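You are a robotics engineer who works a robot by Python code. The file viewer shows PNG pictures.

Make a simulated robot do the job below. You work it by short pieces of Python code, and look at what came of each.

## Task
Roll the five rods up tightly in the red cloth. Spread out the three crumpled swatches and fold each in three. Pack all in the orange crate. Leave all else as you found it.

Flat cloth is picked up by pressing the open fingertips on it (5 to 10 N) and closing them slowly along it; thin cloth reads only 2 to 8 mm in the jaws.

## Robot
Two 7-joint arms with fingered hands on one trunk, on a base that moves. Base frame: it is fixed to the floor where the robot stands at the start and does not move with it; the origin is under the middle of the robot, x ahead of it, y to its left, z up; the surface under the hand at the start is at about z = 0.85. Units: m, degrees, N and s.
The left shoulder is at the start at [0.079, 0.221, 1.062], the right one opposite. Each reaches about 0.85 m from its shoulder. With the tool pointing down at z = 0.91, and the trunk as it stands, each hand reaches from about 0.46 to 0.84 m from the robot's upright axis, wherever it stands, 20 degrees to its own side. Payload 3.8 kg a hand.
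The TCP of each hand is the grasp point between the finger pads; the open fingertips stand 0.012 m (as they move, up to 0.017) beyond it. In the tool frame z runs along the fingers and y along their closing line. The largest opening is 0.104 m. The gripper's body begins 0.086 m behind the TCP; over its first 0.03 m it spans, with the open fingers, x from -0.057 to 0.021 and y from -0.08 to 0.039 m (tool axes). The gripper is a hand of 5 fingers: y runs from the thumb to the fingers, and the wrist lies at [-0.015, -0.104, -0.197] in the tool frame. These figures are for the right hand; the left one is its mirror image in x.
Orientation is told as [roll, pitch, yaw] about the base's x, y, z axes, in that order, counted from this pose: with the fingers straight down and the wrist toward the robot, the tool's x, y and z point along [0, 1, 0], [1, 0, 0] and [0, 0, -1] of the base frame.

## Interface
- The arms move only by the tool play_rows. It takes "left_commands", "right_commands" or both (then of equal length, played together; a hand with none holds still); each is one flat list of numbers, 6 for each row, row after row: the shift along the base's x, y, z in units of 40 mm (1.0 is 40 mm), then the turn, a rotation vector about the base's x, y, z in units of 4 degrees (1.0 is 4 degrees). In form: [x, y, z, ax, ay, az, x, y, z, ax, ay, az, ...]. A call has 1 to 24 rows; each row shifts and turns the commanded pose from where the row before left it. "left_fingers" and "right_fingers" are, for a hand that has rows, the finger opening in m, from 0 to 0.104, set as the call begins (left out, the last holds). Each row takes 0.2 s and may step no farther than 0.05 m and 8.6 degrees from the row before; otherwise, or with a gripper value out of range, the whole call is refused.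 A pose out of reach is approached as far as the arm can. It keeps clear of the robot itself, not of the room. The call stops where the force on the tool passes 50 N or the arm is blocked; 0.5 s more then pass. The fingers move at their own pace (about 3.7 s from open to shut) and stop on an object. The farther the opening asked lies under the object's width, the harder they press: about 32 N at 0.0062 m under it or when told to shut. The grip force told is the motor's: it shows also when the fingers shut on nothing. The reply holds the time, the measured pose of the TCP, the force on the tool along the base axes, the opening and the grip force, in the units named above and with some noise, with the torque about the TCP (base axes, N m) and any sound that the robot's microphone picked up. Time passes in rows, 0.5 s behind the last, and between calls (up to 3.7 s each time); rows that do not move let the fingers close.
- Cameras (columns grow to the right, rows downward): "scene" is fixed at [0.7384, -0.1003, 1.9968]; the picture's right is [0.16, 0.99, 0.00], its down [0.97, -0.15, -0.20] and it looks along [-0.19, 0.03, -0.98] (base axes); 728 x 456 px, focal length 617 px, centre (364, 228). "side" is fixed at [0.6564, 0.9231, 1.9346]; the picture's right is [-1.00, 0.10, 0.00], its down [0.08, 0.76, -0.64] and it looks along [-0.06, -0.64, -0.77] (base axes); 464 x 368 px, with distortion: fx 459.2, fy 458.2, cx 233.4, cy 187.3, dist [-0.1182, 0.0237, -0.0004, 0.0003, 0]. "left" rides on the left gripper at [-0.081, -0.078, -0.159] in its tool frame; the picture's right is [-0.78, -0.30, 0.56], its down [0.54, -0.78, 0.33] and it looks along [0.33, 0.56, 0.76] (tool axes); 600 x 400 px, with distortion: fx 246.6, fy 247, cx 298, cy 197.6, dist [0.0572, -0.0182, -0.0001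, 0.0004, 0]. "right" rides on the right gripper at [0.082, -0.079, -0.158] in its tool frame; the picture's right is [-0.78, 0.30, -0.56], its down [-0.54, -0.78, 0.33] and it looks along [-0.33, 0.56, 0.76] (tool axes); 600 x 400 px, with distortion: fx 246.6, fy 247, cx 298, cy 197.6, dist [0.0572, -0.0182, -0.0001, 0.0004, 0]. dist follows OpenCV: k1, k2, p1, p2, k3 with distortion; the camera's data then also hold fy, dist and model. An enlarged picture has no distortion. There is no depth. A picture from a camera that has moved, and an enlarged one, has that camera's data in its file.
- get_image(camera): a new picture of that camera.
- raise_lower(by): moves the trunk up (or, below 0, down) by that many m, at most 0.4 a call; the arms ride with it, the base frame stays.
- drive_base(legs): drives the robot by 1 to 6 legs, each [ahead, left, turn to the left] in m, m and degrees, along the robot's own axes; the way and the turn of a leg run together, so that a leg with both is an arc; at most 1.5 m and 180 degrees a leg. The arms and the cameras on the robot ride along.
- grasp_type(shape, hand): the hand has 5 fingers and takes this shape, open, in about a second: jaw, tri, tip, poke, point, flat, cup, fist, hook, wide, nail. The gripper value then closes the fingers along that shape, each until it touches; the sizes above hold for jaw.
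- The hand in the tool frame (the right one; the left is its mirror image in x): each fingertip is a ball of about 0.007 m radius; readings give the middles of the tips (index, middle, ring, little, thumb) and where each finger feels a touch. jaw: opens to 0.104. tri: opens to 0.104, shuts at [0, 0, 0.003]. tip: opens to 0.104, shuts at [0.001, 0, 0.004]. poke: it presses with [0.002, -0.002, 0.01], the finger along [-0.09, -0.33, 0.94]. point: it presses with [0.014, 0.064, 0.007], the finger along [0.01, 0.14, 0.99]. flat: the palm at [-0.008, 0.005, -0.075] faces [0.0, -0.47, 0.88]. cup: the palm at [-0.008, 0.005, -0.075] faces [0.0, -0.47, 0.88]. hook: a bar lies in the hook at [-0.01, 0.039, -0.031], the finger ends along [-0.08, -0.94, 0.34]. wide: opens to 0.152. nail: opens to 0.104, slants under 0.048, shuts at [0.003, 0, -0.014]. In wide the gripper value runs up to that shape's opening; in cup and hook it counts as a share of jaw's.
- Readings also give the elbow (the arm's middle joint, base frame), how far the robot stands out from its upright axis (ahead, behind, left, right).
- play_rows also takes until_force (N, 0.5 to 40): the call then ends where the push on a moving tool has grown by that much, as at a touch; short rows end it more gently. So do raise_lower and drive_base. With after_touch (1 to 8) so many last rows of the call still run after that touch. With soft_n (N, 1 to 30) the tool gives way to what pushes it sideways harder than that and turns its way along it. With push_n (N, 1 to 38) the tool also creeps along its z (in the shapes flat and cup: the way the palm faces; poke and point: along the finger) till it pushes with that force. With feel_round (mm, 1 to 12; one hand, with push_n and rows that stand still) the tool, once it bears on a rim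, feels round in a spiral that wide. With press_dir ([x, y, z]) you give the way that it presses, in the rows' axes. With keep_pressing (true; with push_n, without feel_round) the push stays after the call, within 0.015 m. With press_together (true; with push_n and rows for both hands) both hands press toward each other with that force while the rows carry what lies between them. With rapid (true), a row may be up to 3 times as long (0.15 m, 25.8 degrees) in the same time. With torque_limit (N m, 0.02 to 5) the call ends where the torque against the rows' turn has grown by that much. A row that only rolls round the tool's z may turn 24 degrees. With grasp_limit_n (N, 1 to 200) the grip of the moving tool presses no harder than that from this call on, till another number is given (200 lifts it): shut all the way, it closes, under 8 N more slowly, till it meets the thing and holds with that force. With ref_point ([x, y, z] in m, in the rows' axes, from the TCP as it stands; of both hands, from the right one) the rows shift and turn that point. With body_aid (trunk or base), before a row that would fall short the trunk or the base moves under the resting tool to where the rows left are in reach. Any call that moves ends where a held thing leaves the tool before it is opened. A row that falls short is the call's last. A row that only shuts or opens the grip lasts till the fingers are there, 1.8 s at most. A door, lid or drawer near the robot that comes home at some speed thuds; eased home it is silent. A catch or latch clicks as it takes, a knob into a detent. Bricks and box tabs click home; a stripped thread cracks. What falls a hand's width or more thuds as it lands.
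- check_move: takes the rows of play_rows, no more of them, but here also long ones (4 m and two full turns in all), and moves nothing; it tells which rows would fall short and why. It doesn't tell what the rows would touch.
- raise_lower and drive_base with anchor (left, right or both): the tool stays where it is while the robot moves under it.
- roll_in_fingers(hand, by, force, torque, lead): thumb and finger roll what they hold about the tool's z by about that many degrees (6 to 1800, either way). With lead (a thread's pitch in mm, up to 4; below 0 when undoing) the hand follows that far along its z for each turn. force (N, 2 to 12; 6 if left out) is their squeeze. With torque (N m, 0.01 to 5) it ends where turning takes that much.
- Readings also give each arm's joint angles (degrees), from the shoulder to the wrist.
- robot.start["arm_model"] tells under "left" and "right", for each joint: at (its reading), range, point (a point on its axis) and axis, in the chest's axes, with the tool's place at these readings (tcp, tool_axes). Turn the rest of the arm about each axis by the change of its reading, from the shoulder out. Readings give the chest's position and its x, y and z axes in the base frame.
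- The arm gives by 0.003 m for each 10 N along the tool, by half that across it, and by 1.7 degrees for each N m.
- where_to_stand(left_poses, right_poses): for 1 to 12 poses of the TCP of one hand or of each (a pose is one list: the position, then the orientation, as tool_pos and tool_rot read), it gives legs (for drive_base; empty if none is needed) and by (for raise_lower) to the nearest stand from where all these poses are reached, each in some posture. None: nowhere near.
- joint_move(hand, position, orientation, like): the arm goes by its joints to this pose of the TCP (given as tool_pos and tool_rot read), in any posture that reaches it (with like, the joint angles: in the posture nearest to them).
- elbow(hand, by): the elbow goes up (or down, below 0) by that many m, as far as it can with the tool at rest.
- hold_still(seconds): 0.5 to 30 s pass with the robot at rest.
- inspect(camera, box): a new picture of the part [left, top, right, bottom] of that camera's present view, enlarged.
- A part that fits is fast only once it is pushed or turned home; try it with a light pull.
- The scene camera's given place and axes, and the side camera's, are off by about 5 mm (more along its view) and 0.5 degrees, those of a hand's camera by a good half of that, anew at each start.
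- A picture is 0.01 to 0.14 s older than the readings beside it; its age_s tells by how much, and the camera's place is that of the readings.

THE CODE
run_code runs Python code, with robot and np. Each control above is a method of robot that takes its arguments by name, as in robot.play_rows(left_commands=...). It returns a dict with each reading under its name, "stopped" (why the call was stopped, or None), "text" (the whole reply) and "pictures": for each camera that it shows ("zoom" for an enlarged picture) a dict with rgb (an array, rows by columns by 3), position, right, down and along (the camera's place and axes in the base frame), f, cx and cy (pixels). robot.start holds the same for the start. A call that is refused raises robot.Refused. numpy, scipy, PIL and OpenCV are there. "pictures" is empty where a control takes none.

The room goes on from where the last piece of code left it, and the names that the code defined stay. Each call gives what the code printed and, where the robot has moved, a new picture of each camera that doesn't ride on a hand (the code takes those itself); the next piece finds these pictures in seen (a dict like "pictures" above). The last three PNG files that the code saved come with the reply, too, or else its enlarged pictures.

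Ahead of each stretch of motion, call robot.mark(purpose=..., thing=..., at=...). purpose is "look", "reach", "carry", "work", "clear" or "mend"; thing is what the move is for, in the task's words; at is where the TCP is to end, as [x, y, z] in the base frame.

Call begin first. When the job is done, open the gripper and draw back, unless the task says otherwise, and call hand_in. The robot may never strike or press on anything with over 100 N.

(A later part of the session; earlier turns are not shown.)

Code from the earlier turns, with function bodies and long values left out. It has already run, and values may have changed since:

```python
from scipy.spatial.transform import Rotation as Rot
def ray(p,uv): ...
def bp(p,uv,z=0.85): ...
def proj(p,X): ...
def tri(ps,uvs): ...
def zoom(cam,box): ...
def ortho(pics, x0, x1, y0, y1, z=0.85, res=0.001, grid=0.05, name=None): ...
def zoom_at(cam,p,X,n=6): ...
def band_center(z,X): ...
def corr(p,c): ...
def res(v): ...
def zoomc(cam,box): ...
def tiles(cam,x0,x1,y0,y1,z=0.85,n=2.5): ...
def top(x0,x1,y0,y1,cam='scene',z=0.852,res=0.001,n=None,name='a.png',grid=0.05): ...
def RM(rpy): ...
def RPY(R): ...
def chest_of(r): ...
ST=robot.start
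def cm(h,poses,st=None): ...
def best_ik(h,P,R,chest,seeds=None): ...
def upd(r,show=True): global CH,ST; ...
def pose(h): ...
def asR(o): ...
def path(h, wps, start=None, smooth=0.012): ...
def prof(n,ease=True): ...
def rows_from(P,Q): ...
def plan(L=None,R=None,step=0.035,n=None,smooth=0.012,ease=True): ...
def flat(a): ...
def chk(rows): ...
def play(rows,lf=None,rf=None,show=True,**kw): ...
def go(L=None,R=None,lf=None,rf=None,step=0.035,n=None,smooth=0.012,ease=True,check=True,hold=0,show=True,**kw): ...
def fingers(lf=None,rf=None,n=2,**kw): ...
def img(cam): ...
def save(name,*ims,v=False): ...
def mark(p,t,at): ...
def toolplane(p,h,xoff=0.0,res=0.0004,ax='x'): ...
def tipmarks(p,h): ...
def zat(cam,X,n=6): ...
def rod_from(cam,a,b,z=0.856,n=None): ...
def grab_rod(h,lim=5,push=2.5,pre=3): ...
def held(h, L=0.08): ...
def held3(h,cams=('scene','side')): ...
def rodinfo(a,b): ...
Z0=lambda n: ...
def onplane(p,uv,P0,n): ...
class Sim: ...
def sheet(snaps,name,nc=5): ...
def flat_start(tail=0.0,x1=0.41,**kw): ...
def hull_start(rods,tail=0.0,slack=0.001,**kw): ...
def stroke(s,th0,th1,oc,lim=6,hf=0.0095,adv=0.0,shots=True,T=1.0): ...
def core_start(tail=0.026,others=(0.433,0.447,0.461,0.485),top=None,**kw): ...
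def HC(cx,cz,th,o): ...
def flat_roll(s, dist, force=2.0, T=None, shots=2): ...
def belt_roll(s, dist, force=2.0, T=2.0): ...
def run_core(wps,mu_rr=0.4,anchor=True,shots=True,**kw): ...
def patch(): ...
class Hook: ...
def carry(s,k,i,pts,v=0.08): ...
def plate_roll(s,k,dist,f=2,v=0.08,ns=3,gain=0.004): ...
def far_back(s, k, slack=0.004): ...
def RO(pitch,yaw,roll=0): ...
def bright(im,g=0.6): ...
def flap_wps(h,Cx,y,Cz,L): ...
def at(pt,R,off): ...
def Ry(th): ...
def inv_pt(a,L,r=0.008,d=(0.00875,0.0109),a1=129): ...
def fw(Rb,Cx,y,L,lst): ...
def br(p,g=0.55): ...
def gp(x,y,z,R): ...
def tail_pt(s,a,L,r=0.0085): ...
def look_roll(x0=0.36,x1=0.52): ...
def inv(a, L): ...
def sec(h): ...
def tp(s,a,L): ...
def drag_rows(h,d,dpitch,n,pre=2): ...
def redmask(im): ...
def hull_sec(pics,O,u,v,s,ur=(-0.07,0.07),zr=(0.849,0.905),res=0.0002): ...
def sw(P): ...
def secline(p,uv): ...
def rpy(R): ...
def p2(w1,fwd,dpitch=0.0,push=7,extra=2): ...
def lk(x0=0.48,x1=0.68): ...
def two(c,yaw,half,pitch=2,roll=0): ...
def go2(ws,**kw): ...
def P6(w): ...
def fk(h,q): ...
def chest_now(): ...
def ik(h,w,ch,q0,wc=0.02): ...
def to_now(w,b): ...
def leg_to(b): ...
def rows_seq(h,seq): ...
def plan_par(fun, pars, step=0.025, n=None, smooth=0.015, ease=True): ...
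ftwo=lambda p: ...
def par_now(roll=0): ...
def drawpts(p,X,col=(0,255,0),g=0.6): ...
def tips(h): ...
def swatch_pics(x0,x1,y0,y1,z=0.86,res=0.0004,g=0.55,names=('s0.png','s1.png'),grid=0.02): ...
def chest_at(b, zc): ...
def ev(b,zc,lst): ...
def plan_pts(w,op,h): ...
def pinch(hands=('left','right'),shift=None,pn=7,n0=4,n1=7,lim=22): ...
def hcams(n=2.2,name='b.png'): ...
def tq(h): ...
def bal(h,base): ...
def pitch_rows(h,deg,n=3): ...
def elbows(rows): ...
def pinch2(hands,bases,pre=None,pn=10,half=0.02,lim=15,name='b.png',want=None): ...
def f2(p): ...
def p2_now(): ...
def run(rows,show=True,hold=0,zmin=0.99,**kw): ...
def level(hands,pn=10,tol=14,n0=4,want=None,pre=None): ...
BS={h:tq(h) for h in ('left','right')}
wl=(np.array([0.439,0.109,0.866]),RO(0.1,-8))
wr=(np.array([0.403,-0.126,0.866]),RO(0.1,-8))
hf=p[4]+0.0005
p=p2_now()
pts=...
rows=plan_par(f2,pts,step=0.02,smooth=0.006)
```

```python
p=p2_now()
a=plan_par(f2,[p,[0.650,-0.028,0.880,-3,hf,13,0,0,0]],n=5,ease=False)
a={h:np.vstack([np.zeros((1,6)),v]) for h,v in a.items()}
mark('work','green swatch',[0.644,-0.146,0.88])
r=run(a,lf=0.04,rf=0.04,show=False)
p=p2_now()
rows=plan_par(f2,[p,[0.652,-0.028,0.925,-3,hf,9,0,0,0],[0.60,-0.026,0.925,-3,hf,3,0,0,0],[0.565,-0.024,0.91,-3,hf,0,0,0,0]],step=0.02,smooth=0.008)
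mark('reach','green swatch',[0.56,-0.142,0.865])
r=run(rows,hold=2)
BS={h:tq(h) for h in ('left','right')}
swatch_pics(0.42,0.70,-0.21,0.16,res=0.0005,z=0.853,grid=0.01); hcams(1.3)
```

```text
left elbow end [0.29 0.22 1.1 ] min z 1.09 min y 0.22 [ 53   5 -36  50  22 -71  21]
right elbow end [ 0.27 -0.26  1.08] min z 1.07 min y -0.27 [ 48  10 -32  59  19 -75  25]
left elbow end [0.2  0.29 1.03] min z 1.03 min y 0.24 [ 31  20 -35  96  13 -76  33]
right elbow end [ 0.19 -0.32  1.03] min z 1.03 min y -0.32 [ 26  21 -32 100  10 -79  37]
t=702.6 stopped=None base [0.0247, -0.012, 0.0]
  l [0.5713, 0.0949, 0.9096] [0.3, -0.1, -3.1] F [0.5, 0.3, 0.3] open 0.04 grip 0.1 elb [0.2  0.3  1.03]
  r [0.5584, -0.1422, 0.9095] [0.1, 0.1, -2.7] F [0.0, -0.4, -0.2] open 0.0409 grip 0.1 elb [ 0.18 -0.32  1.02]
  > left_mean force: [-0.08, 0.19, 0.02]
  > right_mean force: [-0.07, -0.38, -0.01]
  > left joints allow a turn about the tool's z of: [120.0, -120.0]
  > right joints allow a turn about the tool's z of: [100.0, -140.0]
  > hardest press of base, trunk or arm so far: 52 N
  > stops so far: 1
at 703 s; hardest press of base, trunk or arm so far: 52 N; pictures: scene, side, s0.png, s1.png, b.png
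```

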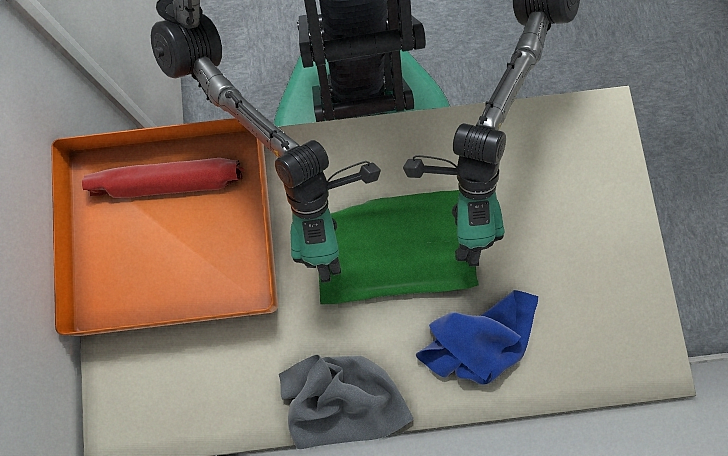

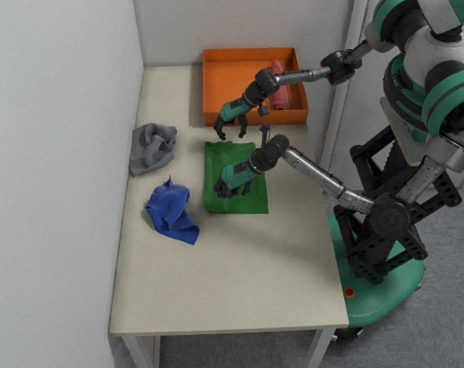

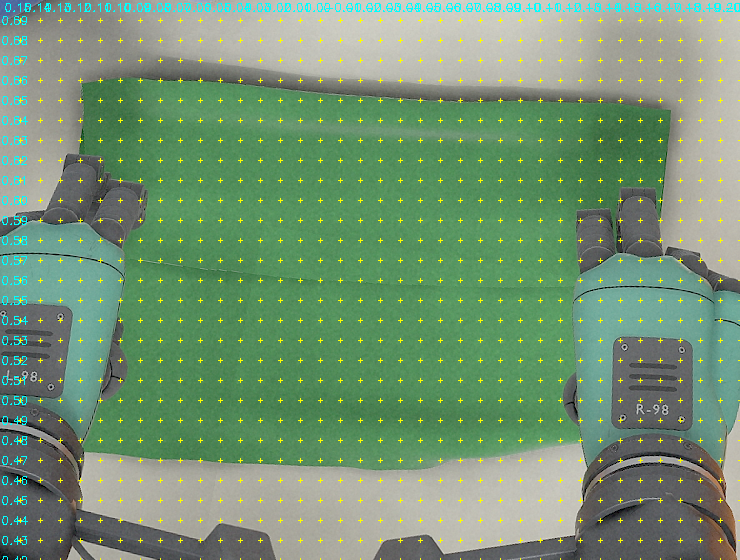

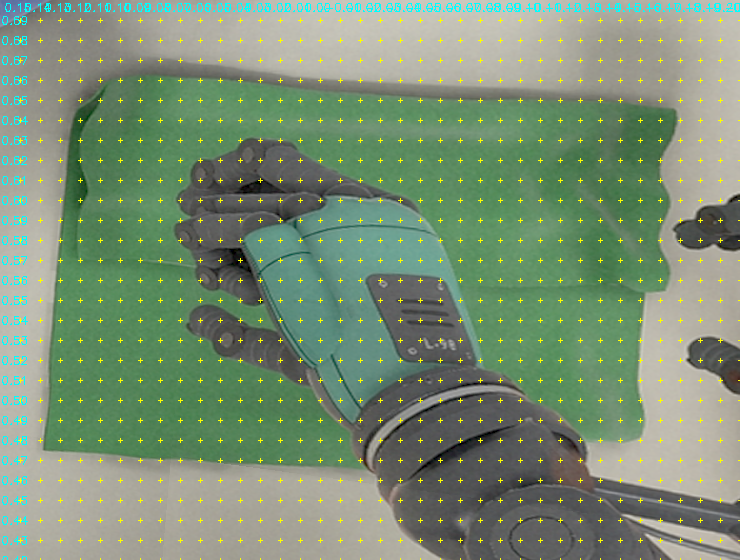

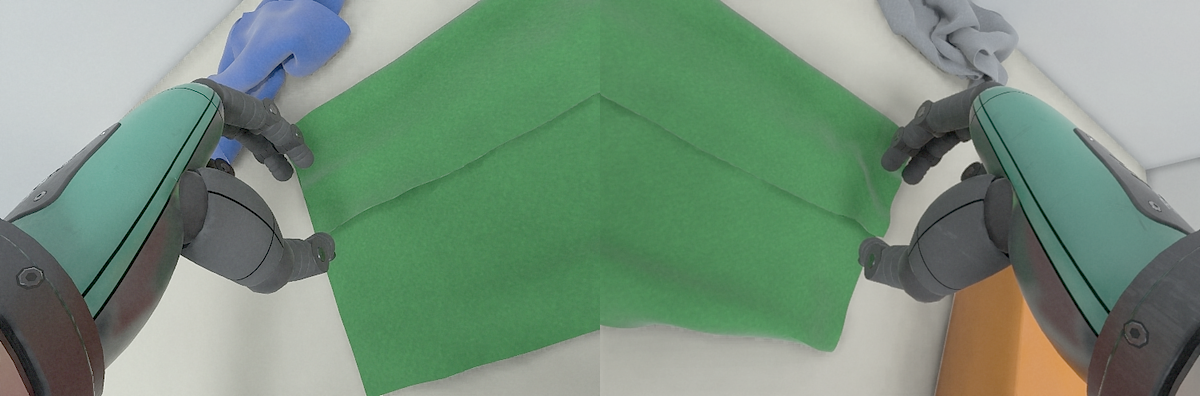

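```python
wl=(np.array([0.572,0.098,0.867]),RO(-0.6,-3)); wr=(np.array([0.558,-0.138,0.867]),RO(-1.0,-3))
mark('work','green swatch',wr[0])
r=run(plan(L=[wl],R=[wr],n=4),show=False)
r=pinch2(('left','right'),BS,lim=12)
```

```text
left elbow end [0.19 0.3  1.03] min z 1.03 min y 0.30 [ 29  21 -38  92  11 -69  35]
right elbow end [ 0.17 -0.32  1.02] min z 1.02 min y -0.32 [ 23  21 -33  97   6 -72  38]
left tool dF [ -0.    0.3 -10.3] dT [ 0.074  0.077 -0.039] load centre y -7.5 x 7.5 mm
right tool dF [ -1.   -0.1 -11.2] dT [ 0.142  0.033 -0.019] load centre y -12.5 x 3.9 mm
  pitch [[-0.3, -0.8, -3.0], [0.2, -1.3, -3.0]] [0.8604, 0.8618]
left tool dF [ -0.    1.1 -10.7] dT [-0.142 -0.032 -0.019] load centre y 12.2 x -3.0 mm
  open 0.0092
right tool dF [  0.1   1.7 -10.4] dT [-0.096  0.076 -0.008] load centre y 7.5 x 7.2 mm
  open 0.0103
left open 0.004 grip 11.9 [0.5724, 0.0975, 0.8602] [-0.0078, 0.0079, 0.0037] [0.0098, 0.0069, 0.0032] [-0.0011, -0.0049, 0.0012]
right open 0.0066 grip 12.2 [0.5589, -0.1375, 0.8606] [0.0088, 0.0054, 0.003] [-0.009, 0.007, 0.0029] [0.0016, -0.0101, 0.0022]
at 710 s; hardest press of base, trunk or arm so far: 52 N; pictures: scene, side, a.png, b.png
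```

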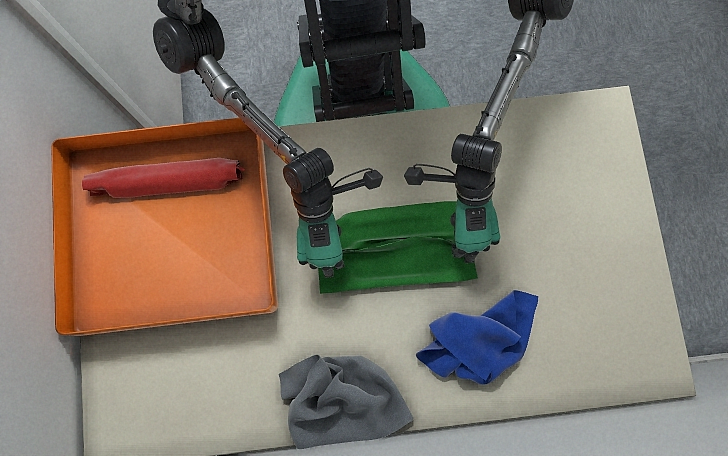

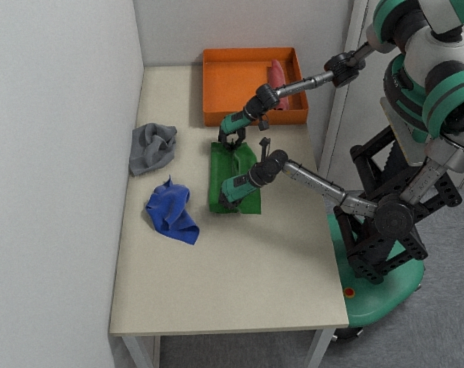

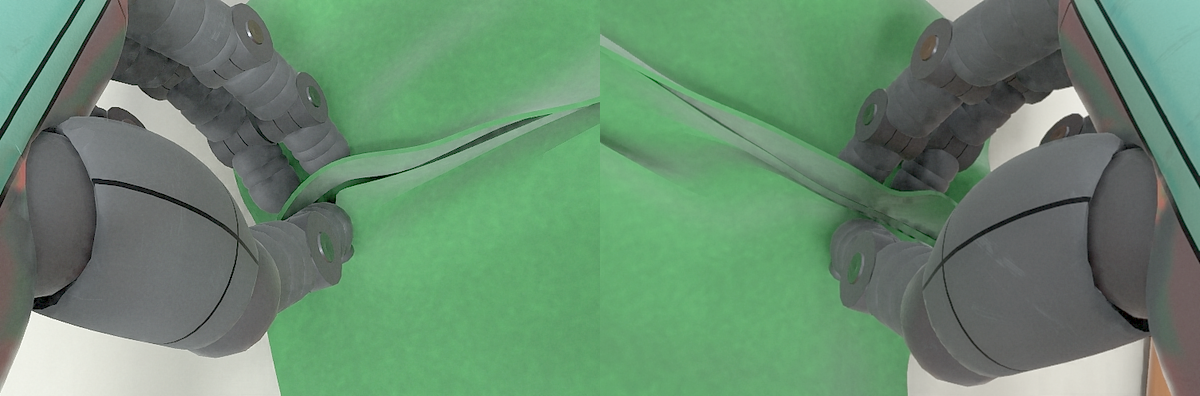

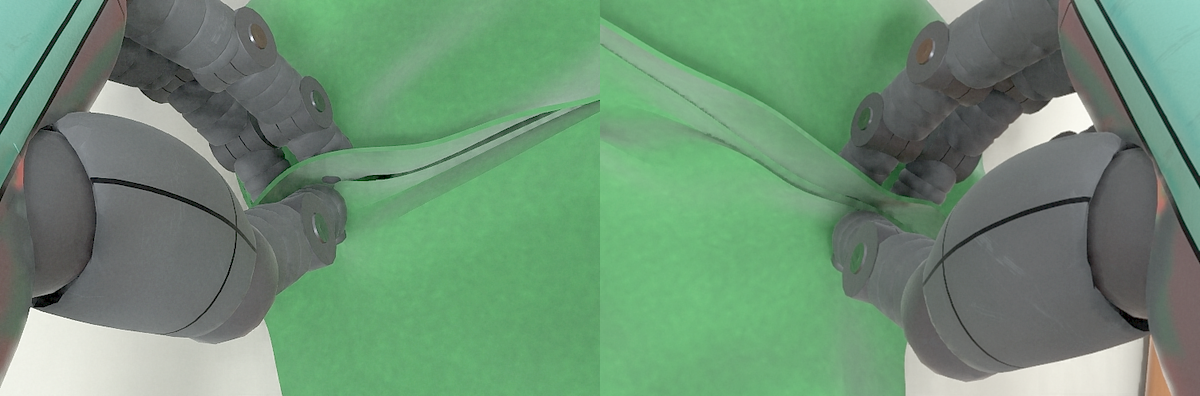

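```python
p=p2_now(); hf=p[4]+0.0003; print(p)
pts=[p,[0.566,-0.02,0.90,-3,hf,-3,0,0,0],[0.568,-0.02,0.975,-3,hf,-12,0,0,0]]
rows=plan_par(f2,pts,step=0.016,smooth=0.01)
mark('work','green swatch',f2(pts[-1])[1][0])
r=run(rows,zmin=0.97)
hcams(1.3)
save('c.png',br(zat('side',[0.57,0.02,0.93],4)['rgb']),br(zat('scene',[0.58,-0.02,0.95],2.8)['rgb']))
```

```text
[ 0.5656 -0.02    0.8604 -3.2878  0.1177 -1.1     0.2878  0.1878 -0.0004]
left elbow end [0.19 0.32 1.03] min z 1.03 min y 0.30 [ 29  24 -35 108   8 -75  37]
right elbow end [ 0.18 -0.33  1.02] min z 1.02 min y -0.33 [ 25  24 -32 111   3 -79  40]
t=712.1 stopped=None base [0.0246, -0.012, 0.0]
  l [0.5741, 0.098, 0.9714] [0.4, -11.5, -3.0] F [0.1, 0.0, -0.2] open 0.0042 grip 11.9 elb [0.19 0.31 1.03]
  r [0.5612, -0.1389, 0.9713] [-0.1, -11.7, -3.2] F [-0.6, -1.0, -0.3] open 0.0039 grip 11.9 elb [ 0.18 -0.33  1.02]
  > left joints allow a turn about the tool's z of: [210.0, -100.0]
  > right joints allow a turn about the tool's z of: [90.0, -220.0]
  > hardest press of base, trunk or arm so far: 52 N
  > stops so far: 1
at 713 s; hardest press of base, trunk or arm so far: 52 N; pictures: scene, side, b.png, c.png
```

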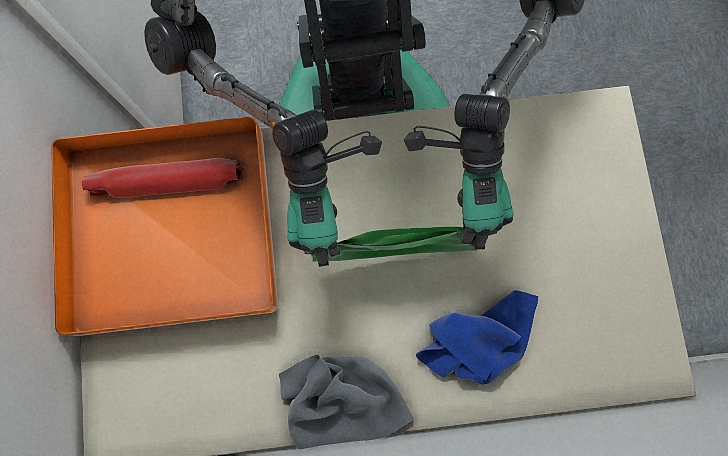

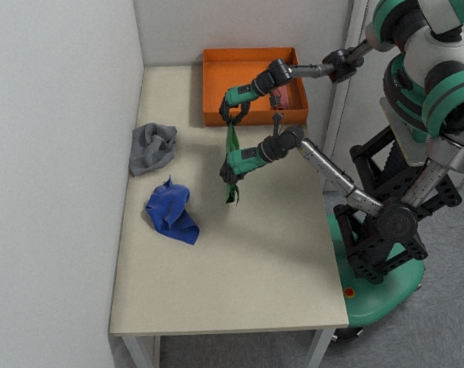

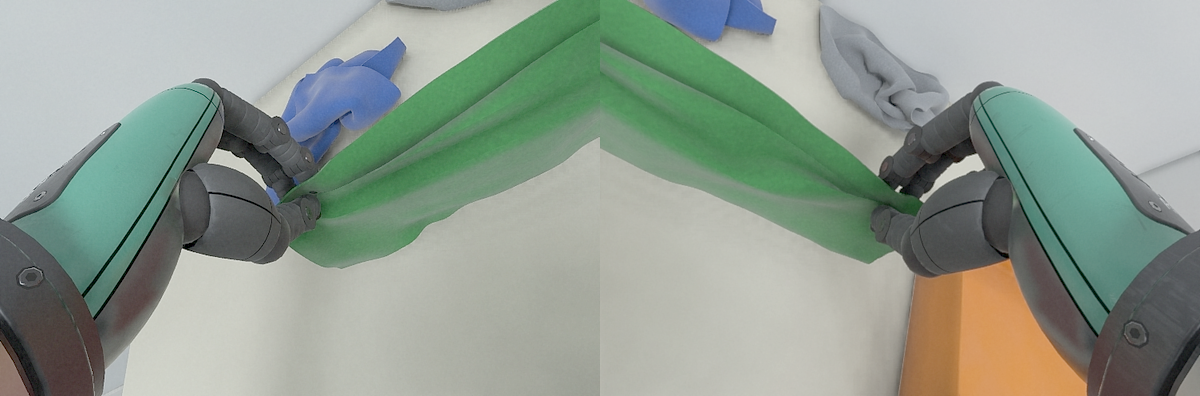

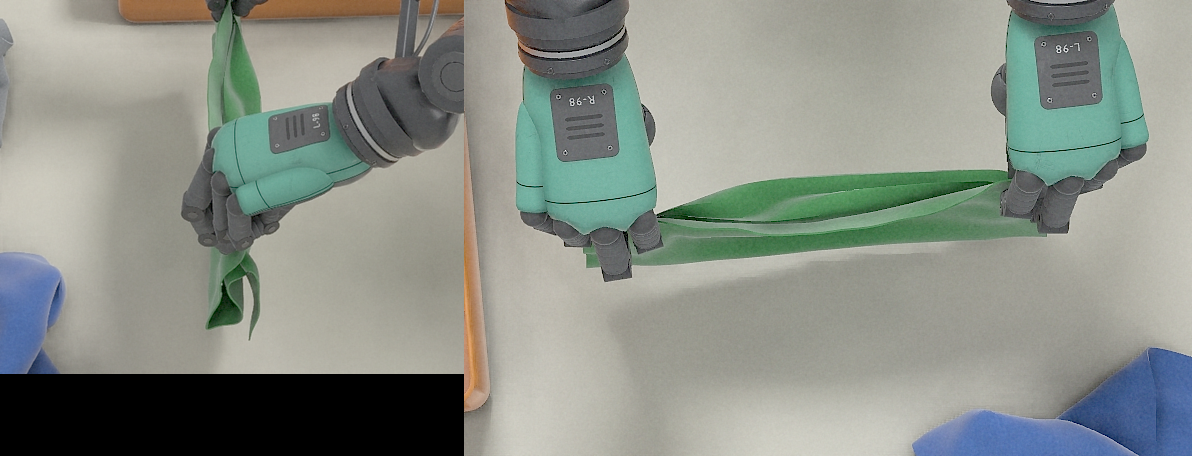

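```python
p=p2_now()
pts=[p,[0.566,-0.02,0.945,-3,hf,-14,0,0,0],[0.505,-0.02,0.895,-3,hf,-22,0,0,0],[0.475,-0.02,0.872,-3,hf,-28,0,0,0]]
rows=plan_par(f2,pts,step=0.016,smooth=0.006)
mark('work','green swatch',f2(pts[-1])[1][0])
r=run(rows,zmin=0.96,hold=2)
hcams(1.3)
swatch_pics(0.40,0.66,-0.21,0.16,res=0.0005,z=0.855,grid=0.02)
```

```text
left elbow end [0.05 0.34 1.  ] min z 1.00 min y 0.32 [ -2  30 -37 116 -30 -49  59]
right elbow end [ 0.04 -0.36  1.01] min z 1.00 min y -0.36 [ -5  30 -36 119 -36 -54  64]
t=715.8 stopped=None base [0.0247, -0.012, 0.0]
  l [0.4802, 0.0983, 0.8716] [-0.1, -28.1, -3.1] F [-0.3, 1.0, 0.7] open 0.0042 grip 11.6 elb [0.05 0.34 1.  ]
  r [0.4687, -0.1373, 0.872] [0.0, -27.9, -2.9] F [-1.3, -0.9, -0.1] open 0.0034 grip 11.9 elb [ 0.04 -0.36  1.  ]
  > left_mean force: [-0.32, 1.12, 0.53]
  > right_mean force: [-1.43, -1.03, -0.13]
  > left joints allow a turn about the tool's z of: [300.0, -50.0]
  > right joints allow a turn about the tool's z of: [50.0, -300.0]
  > hardest press of base, trunk or arm so far: 52 N
  > stops so far: 1
at 716 s; hardest press of base, trunk or arm so far: 52 N; pictures: scene, side, b.png, s0.png, s1.png
```

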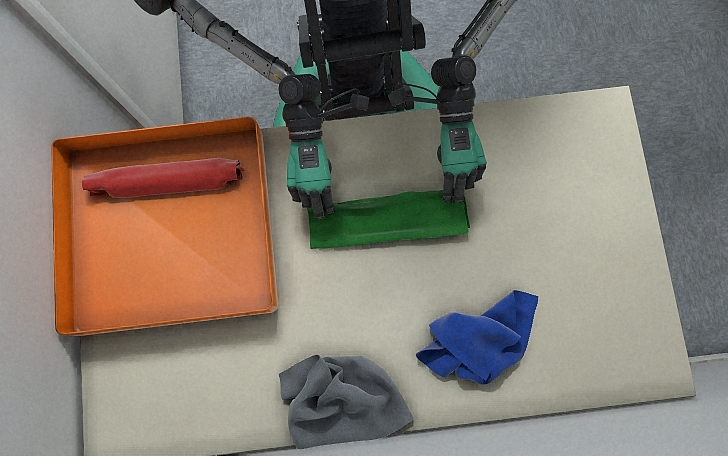

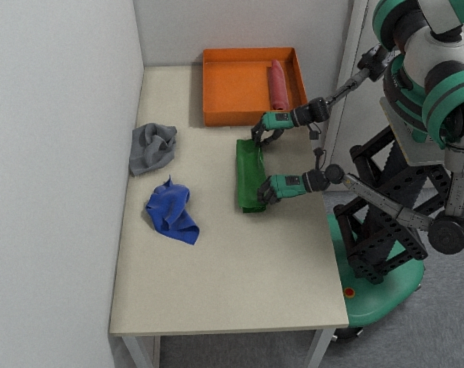

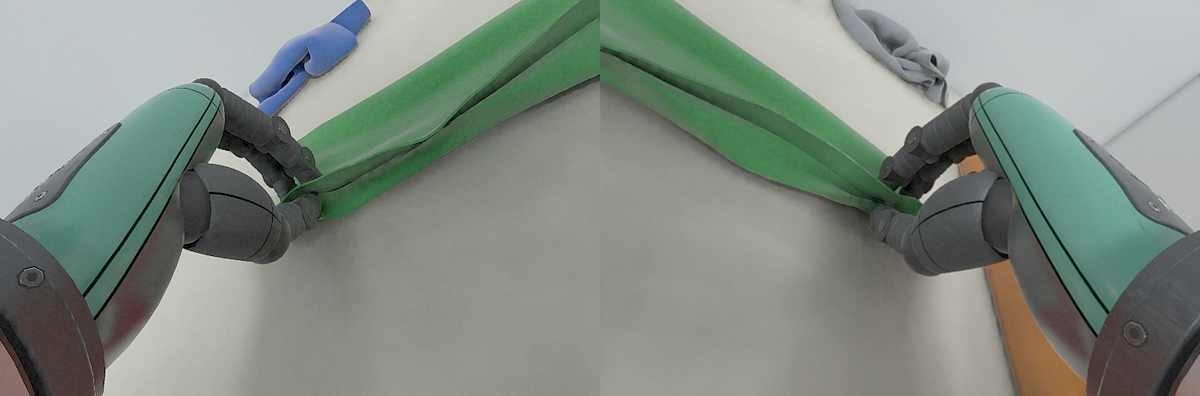

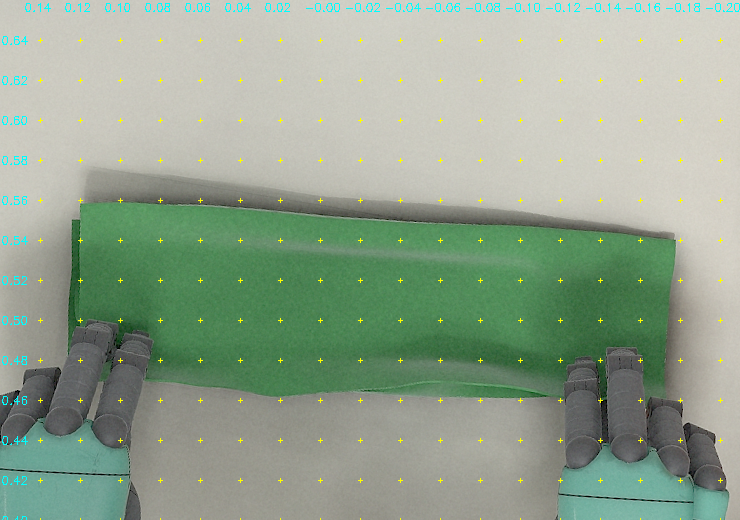

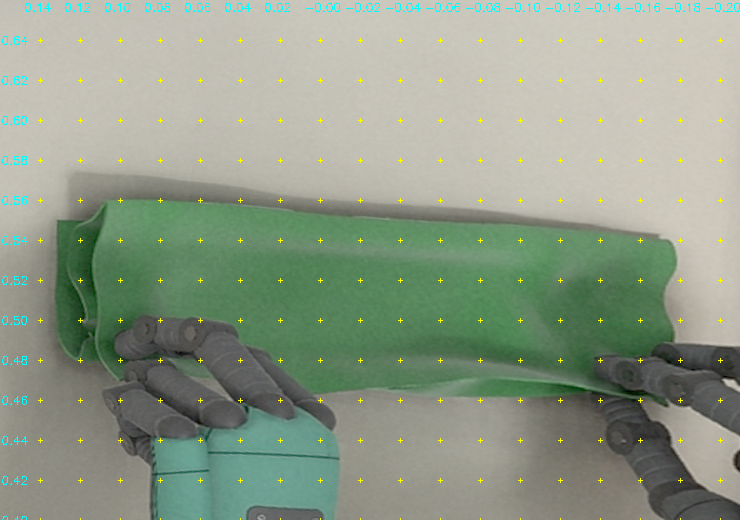

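```python
def crate_y(x): return -0.4225-(x-0.281)*0.039
def ev2(b,lst):
    cp,cR=chest_now(); b0=ST['robot x, y, heading']; Rz=Rot.from_euler('z',b[2]-b0[2],degrees=True).as_matrix()
    ch=(np.array([b[0],b[1],0])+Rz@(cp-np.array([b0[0],b0[1],0])),Rz@cR)
    for k,h in enumerate(('left','right')):
        q=np.array(ST[h+'_joint angles'],float)
        for w in lst:
            q,ep,er,el=ik(h,w[k],ch,q,wc=0.1); print('  ',h[0],np.round(w[k][0],2),'err %.0f mm %.1f'%(ep,er),np.round(q).astype(int),'elb',np.round(el,2))
lst=[f2([0.56,-0.40,1.03,-2.4,hf,-16,0,0,0]),f2([0.61,crate_y(0.61),0.95,-2.4,hf,-14,0,0,0]),f2([0.52,crate_y(0.52),0.875,-2.4,hf,-28,0,0,0]),f2([0.42,crate_y(0.42),0.875,-2.4,hf,-20,0,0,0])]
for b in [(0.09,-0.03,-25),(0.08,-0.02,-32)]:
    print(b); ev2(b,lst)
```

```text
(0.09, -0.03, -25)
   l [ 0.56 -0.28  1.03] err 0 mm 0.1 [ 33 -14 -40  91 -37 -95  52] elb [0.31 0.02 1.04]
   l [ 0.61 -0.32  0.95] err 0 mm 0.0 [ 39 -15 -38  67 -33 -81  62] elb [0.33 0.   1.06]
   l [ 0.52 -0.31  0.88] err 0 mm 0.1 [ 26 -12 -57  70 -50 -81  83] elb [0.29 0.03 1.02]
   l [ 0.42 -0.31  0.88] err 0 mm 0.0 [ 18 -14 -62  80 -49 -91  80] elb [0.25 0.04 1.  ]
   r [ 0.56 -0.52  1.03] err 0 mm 0.3 [ 36  35 -16  90  49 -61  -8] elb [ 0.1  -0.45  1.08]
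   r [ 0.61 -0.55  0.95] err 0 mm 0.1 [ 45  26 -20  62  51 -51 -24] elb [ 0.15 -0.43  1.09]
   r [ 0.52 -0.55  0.88] err 0 mm 0.1 [ 16  30  -6  78  70 -33 -44] elb [ 0.04 -0.4   1.03]
   r [ 0.42 -0.55  0.88] err 0 mm 0.0 [ -2  37   3  96  65 -41 -34] elb [-0.04 -0.41  1.03]
(0.08, -0.02, -32)
   l [ 0.56 -0.28  1.03] err 0 mm 0.1 [ 33  -9 -35  94 -37 -97  53] elb [0.32 0.02 1.03]
   l [ 0.61 -0.32  0.95] err 0 mm 0.0 [ 38 -10 -33  71 -33 -83  62] elb [0.34 0.   1.05]
   l [ 0.52 -0.31  0.88] err 0 mm 0.1 [ 25  -8 -51  72 -51 -83  83] elb [0.29 0.03 1.01]
   l [ 0.42 -0.31  0.88] err 0 mm 0.0 [ 18 -11 -56  82 -50 -92  80] elb [0.25 0.04 1.  ]
   r [ 0.56 -0.52  1.03] err 0 mm 0.3 [ 45  22 -20  77  46 -62 -16] elb [ 0.11 -0.41  1.09]
   r [ 0.61 -0.55  0.95] err 0 mm 0.1 [ 57  12 -20  41  50 -48 -35] elb [ 0.17 -0.4   1.12]
   r [ 0.52 -0.55  0.88] err 0 mm 0.1 [ 27  19  -8  66  67 -38 -54] elb [ 0.06 -0.37  1.03]
   r [ 0.42 -0.55  0.88] err 0 mm 0.1 [ 12  28  -3  87  61 -47 -40] elb [-0.03 -0.37  1.02]
at 716 s; hardest press of base, trunk or arm so far: 52 N; pictures: none, as the robot has not moved
```

```python
def carry_to(B,c,hf,pitch=-15,via=None,thing='green swatch',dest=None):
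    wf=f2(list(c)+[-2.4,hf,pitch,0,0,0]); wn=(to_now(wf[0],B),to_now(wf[1],B)); cn=(wn[0][0]+wn[1][0])/2; yn=-2.4+ST['robot x, y, heading'][2]-B[2]
    p=p2_now(); pts=[p]+(via or [])+[list(cn)+[yn,hf,pitch,0,0,0]]
    print(np.round(cn,3),yn)
    rows=plan_par(f2,pts,step=0.022,smooth=0.015)
    mark('carry',thing,dest)
    run(rows,zmin=0.97)
    r=upd(robot.drive_base(legs=[leg_to(B)]))
    return r
B2=(0.085,-0.025,-30)
r=carry_to(B2,[0.555,-0.385,1.04],hf,via=[[0.515,-0.02,0.94,-3,hf,-20,0,0,0],[0.54,-0.03,1.03,3,hf,-16,0,0,0]],dest=[0.52,-0.55,0.875])
hcams(1.0)
```

```text
[ 0.612 -0.089  1.04 ] 27.6
left elbow end [0.24 0.19 1.04] min z 1.01 min y 0.19 [  38   -1  -44   99  -25 -104   59]
right elbow end [ 0.24 -0.36  1.09] min z 1.01 min y -0.37 [ 43  29 -23  86  48 -63  -8]
t=719.6 stopped=None base [0.0246, -0.012, 0.0]
  l [0.5576, 0.015, 1.0408] [0.1, -15.1, 27.6] F [-0.2, 0.5, -0.1] open 0.0042 grip 12.3 elb [0.25 0.2  1.05]
  r [0.6667, -0.1931, 1.0405] [-0.2, -15.1, 27.7] F [-0.9, -0.2, 0.5] open 0.0034 grip 11.9 elb [ 0.24 -0.37  1.09]
  > left joints allow a turn about the tool's z of: [240.0, -30.0]
  > right joints allow a turn about the tool's z of: [150.0, -70.0]
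  > hardest press of base, trunk or arm so far: 52 N
  > stops so far: 1
t=721.9 stopped=None base [0.0878, -0.0244, -30.1]
  l [0.5591, -0.268, 1.0411] [0.0, -15.1, -2.7] F [0.1, 0.8, -0.3] open 0.0042 grip 11.9 elb [0.38 0.04 1.05]
  r [0.548, -0.5029, 1.0406] [-0.3, -15.1, -2.7] F [-0.7, 0.4, 0.6] open 0.0034 grip 11.6 elb [ 0.09 -0.44  1.09]
  > hardest press of base, trunk or arm so far: 52 N
  > stops so far: 1
at 723 s; hardest press of base, trunk or arm so far: 52 N; pictures: scene, side, b.png
```

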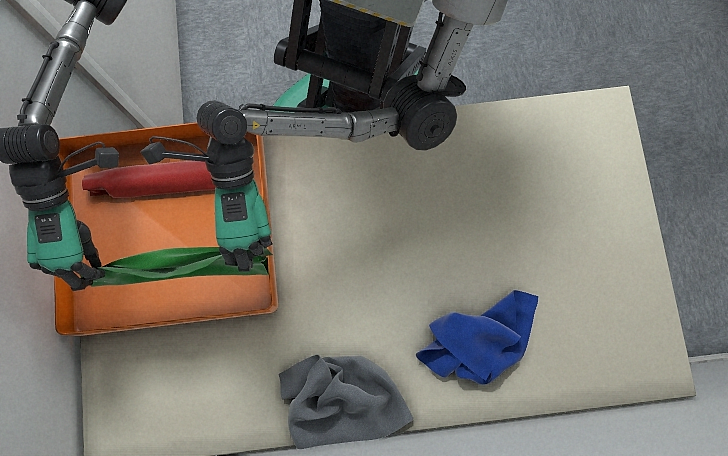

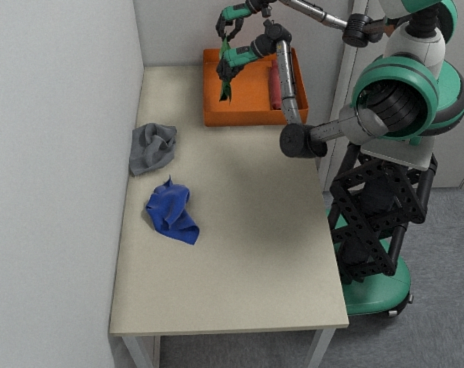

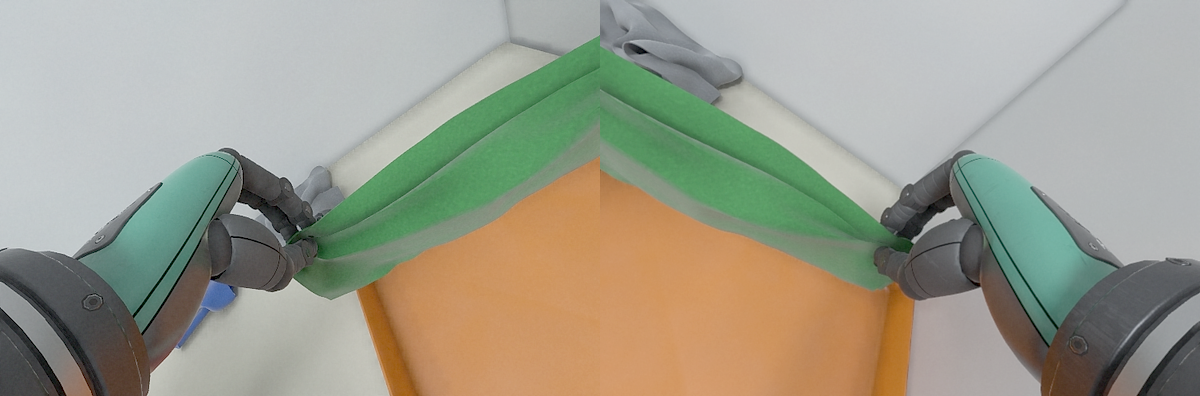

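```python
def lay_in(x0,zf,hf,pitch=-26,dy=0.007,thing='green swatch',zend=0.022):
    p=p2_now(); cy=lambda x:crate_y(x)+dy
    pts=[p,[x0-0.005,cy(x0),zf+0.145,-2.4,hf,-14,0,0,0],[x0,cy(x0),zf+0.095,-2.4,hf,-14,0,0,0],[x0-0.06,cy(x0-0.06),zf+0.045,-2.4,hf,(pitch-14)/2,0,0,0],[x0-0.089,cy(x0-0.089),zf+zend,-2.4,hf,pitch,0,0,0]]
    rows=plan_par(f2,pts,step=0.017,smooth=0.006)
    mark('carry',thing,f2(pts[-1])[1][0])
    return run(rows,zmin=0.97)
r=lay_in(0.606,0.853,hf)
hcams(1.3)
swatch_pics(0.30,0.68,-0.66,-0.22,res=0.0006,z=0.86,grid=0.02,names=('s0.png',None))
```

```text
left elbow end [0.33 0.04 1.02] min z 1.02 min y 0.02 [ 32  -3 -62  75 -39 -89  87]
right elbow end [ 0.04 -0.4   1.04] min z 1.04 min y -0.43 [ 25  29 -18  73  69 -33 -41]
t=726.6 stopped=None base [0.088, -0.0245, -30.1]
  l [0.522, -0.3073, 0.8749] [-0.1, -25.8, -2.3] F [0.3, 1.0, 0.5] open 0.0043 grip 12.4 elb [0.35 0.04 1.03]
  r [0.5124, -0.5432, 0.8744] [0.0, -25.9, -2.5] F [-1.6, 0.7, 0.8] open 0.0034 grip 12.2 elb [ 0.04 -0.4   1.04]
  > left joints allow a turn about the tool's z of: [200.0, -30.0]
  > right joints allow a turn about the tool's z of: [80.0, -70.0]
  > hardest press of base, trunk or arm so far: 52 N
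  > stops so far: 1
at 727 s; hardest press of base, trunk or arm so far: 52 N; pictures: scene, side, b.png, s0.png
```

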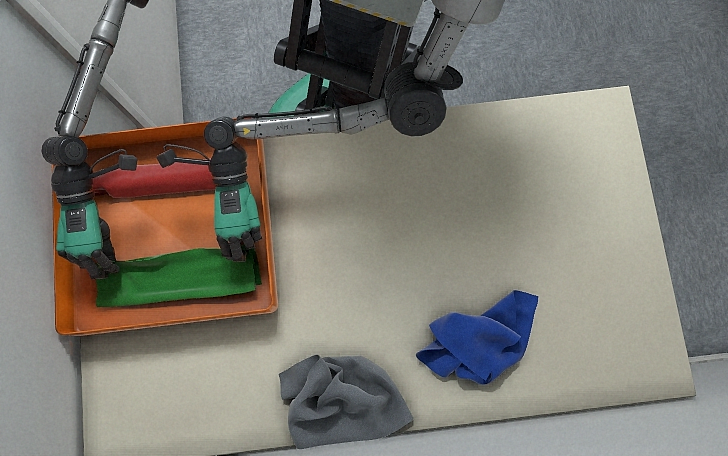

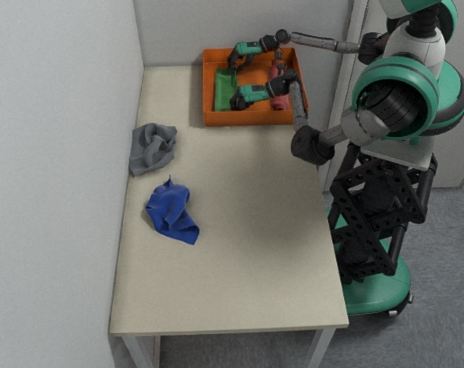

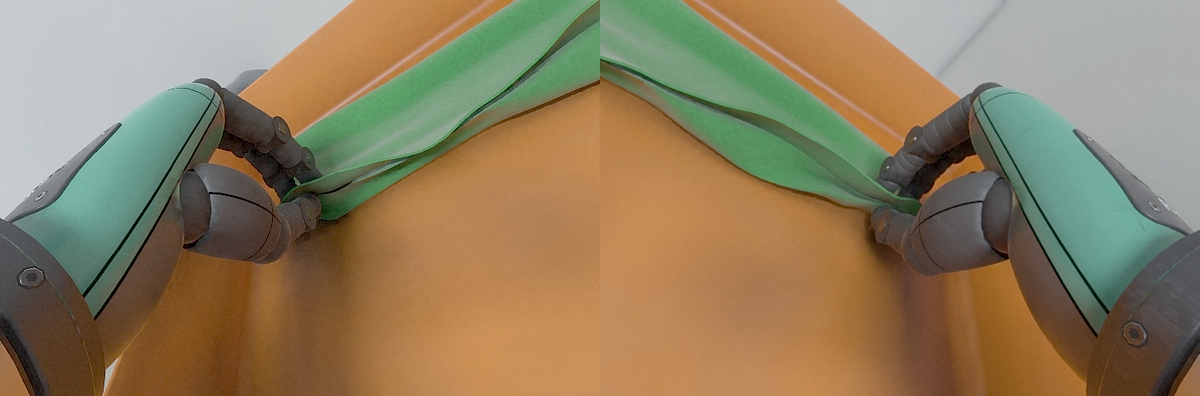

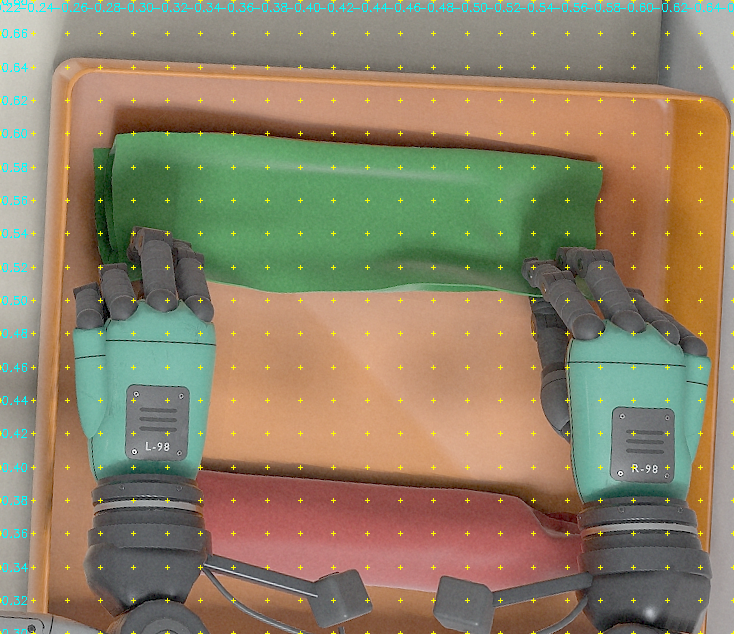

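```python
def release_back(thing,back=0.024,up=0.995,op=0.024):
    p=p2_now(); q=p.copy(); q[0]-=back; q[1]+=back*0.04; q[2]+=0.004
    a=plan_par(f2,[p,q],n=5,ease=False); a={h:np.vstack([np.zeros((1,6)),v]) for h,v in a.items()}
    mark('clear',thing,f2(q)[1][0]+[0,0,0.1])
    run(a,lf=op,rf=op,show=False,zmin=0.97)
    p=p2_now(); q=p.copy(); q[2]+=0.05; q[5]=-18; s=q.copy(); s[2]=up; s[0]+=0.02; s[1]+=0.04; s[5]=-10
    return run(plan_par(f2,[p,q,s],step=0.022,smooth=0.012),zmin=0.97)
r=release_back('green swatch')
swatch_pics(0.30,0.68,-0.66,-0.22,res=0.0006,z=0.86,grid=0.02); hcams(1.2)
```

```text
left elbow end [0.34 0.04 1.03] min z 1.03 min y 0.04 [ 34  -2 -69  78 -34 -95  90]
right elbow end [ 0.01 -0.41  1.04] min z 1.04 min y -0.41 [ 20  32 -16  78  70 -33 -40]
left elbow end [0.38 0.06 1.04] min z 1.03 min y 0.04 [  39    3  -52  100  -16 -108   69]
right elbow end [ 0.06 -0.44  1.08] min z 1.05 min y -0.44 [ 37  33 -23  90  49 -64  -8]
t=730.8 stopped=None base [0.088, -0.0245, -30.1]
  l [0.5187, -0.2663, 0.9949] [0.2, -10.4, -2.5] F [0.1, 0.6, -0.1] open 0.0237 grip 0.0 elb [0.38 0.06 1.04]
  r [0.5085, -0.5011, 0.9941] [0.3, -9.9, -2.5] F [-0.8, -0.1, 0.2] open 0.0249 grip 0.2 elb [ 0.06 -0.44  1.08]
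  > left joints allow a turn about the tool's z of: [250.0, -20.0]
  > right joints allow a turn about the tool's z of: [160.0, -80.0]
  > hardest press of base, trunk or arm so far: 52 N
  > stops so far: 1
at 731 s; hardest press of base, trunk or arm so far: 52 N; pictures: scene, side, s0.png, s1.png, b.png
```

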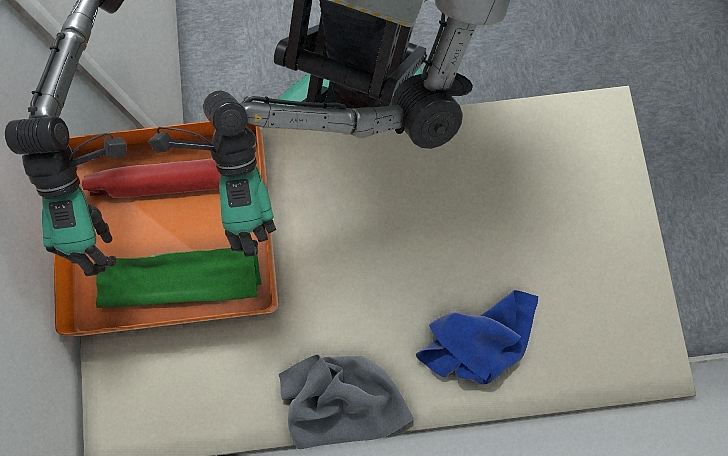

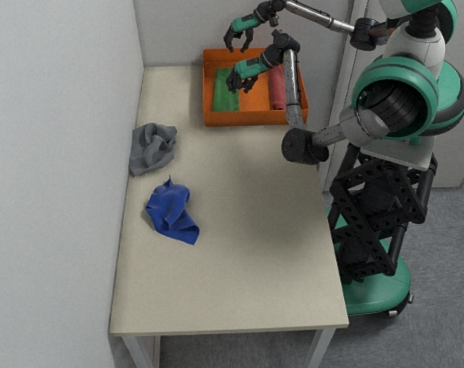

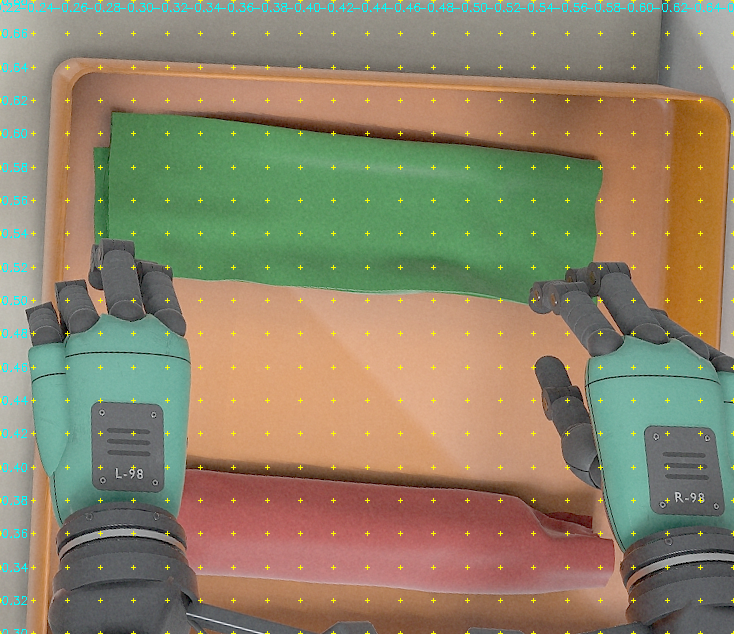

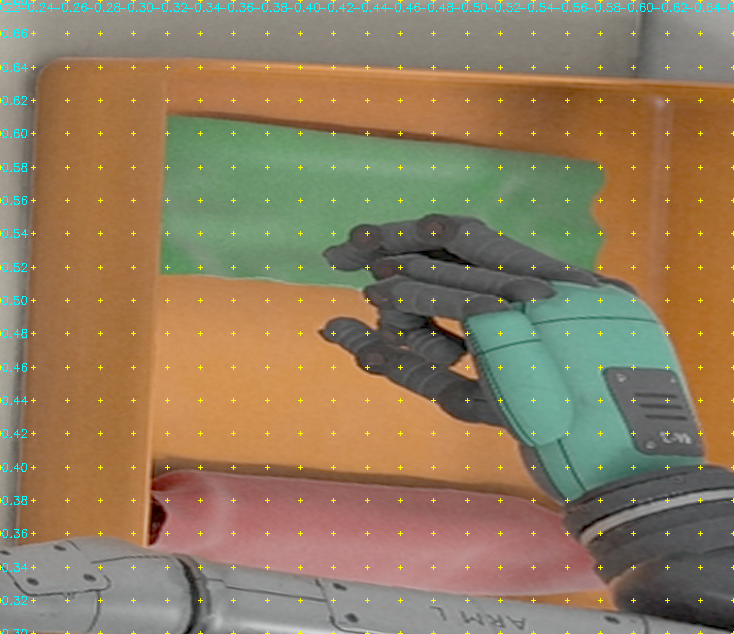

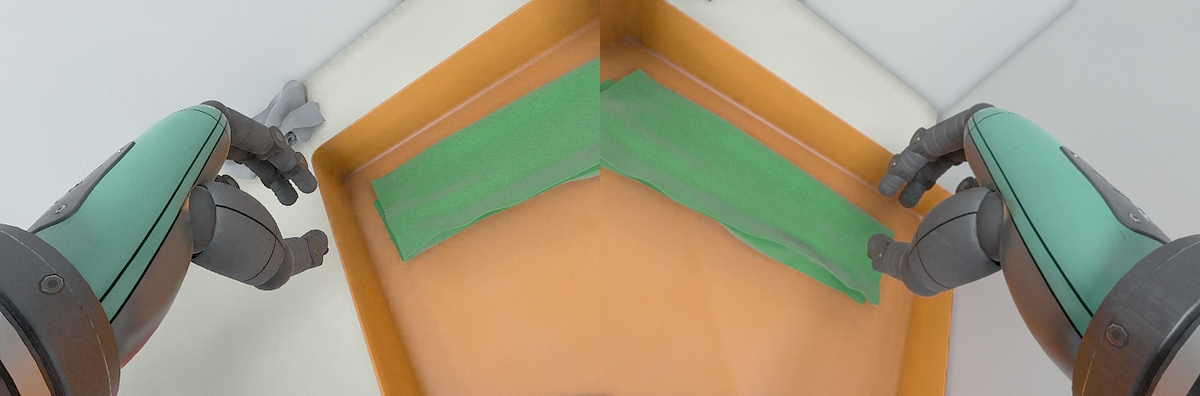

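```python
swatch_pics(0.66,0.87,-0.05,0.25,res=0.0003,g=0.5)
save('c.png',br(zat('side',[0.76,0.10,0.87],5)['rgb'],0.5),br(zat('scene',[0.76,0.10,0.87],4)['rgb'],0.5))
```

```text
at 731 s; hardest press of base, trunk or arm so far: 52 N; pictures: s0.png, s1.png, c.png
```

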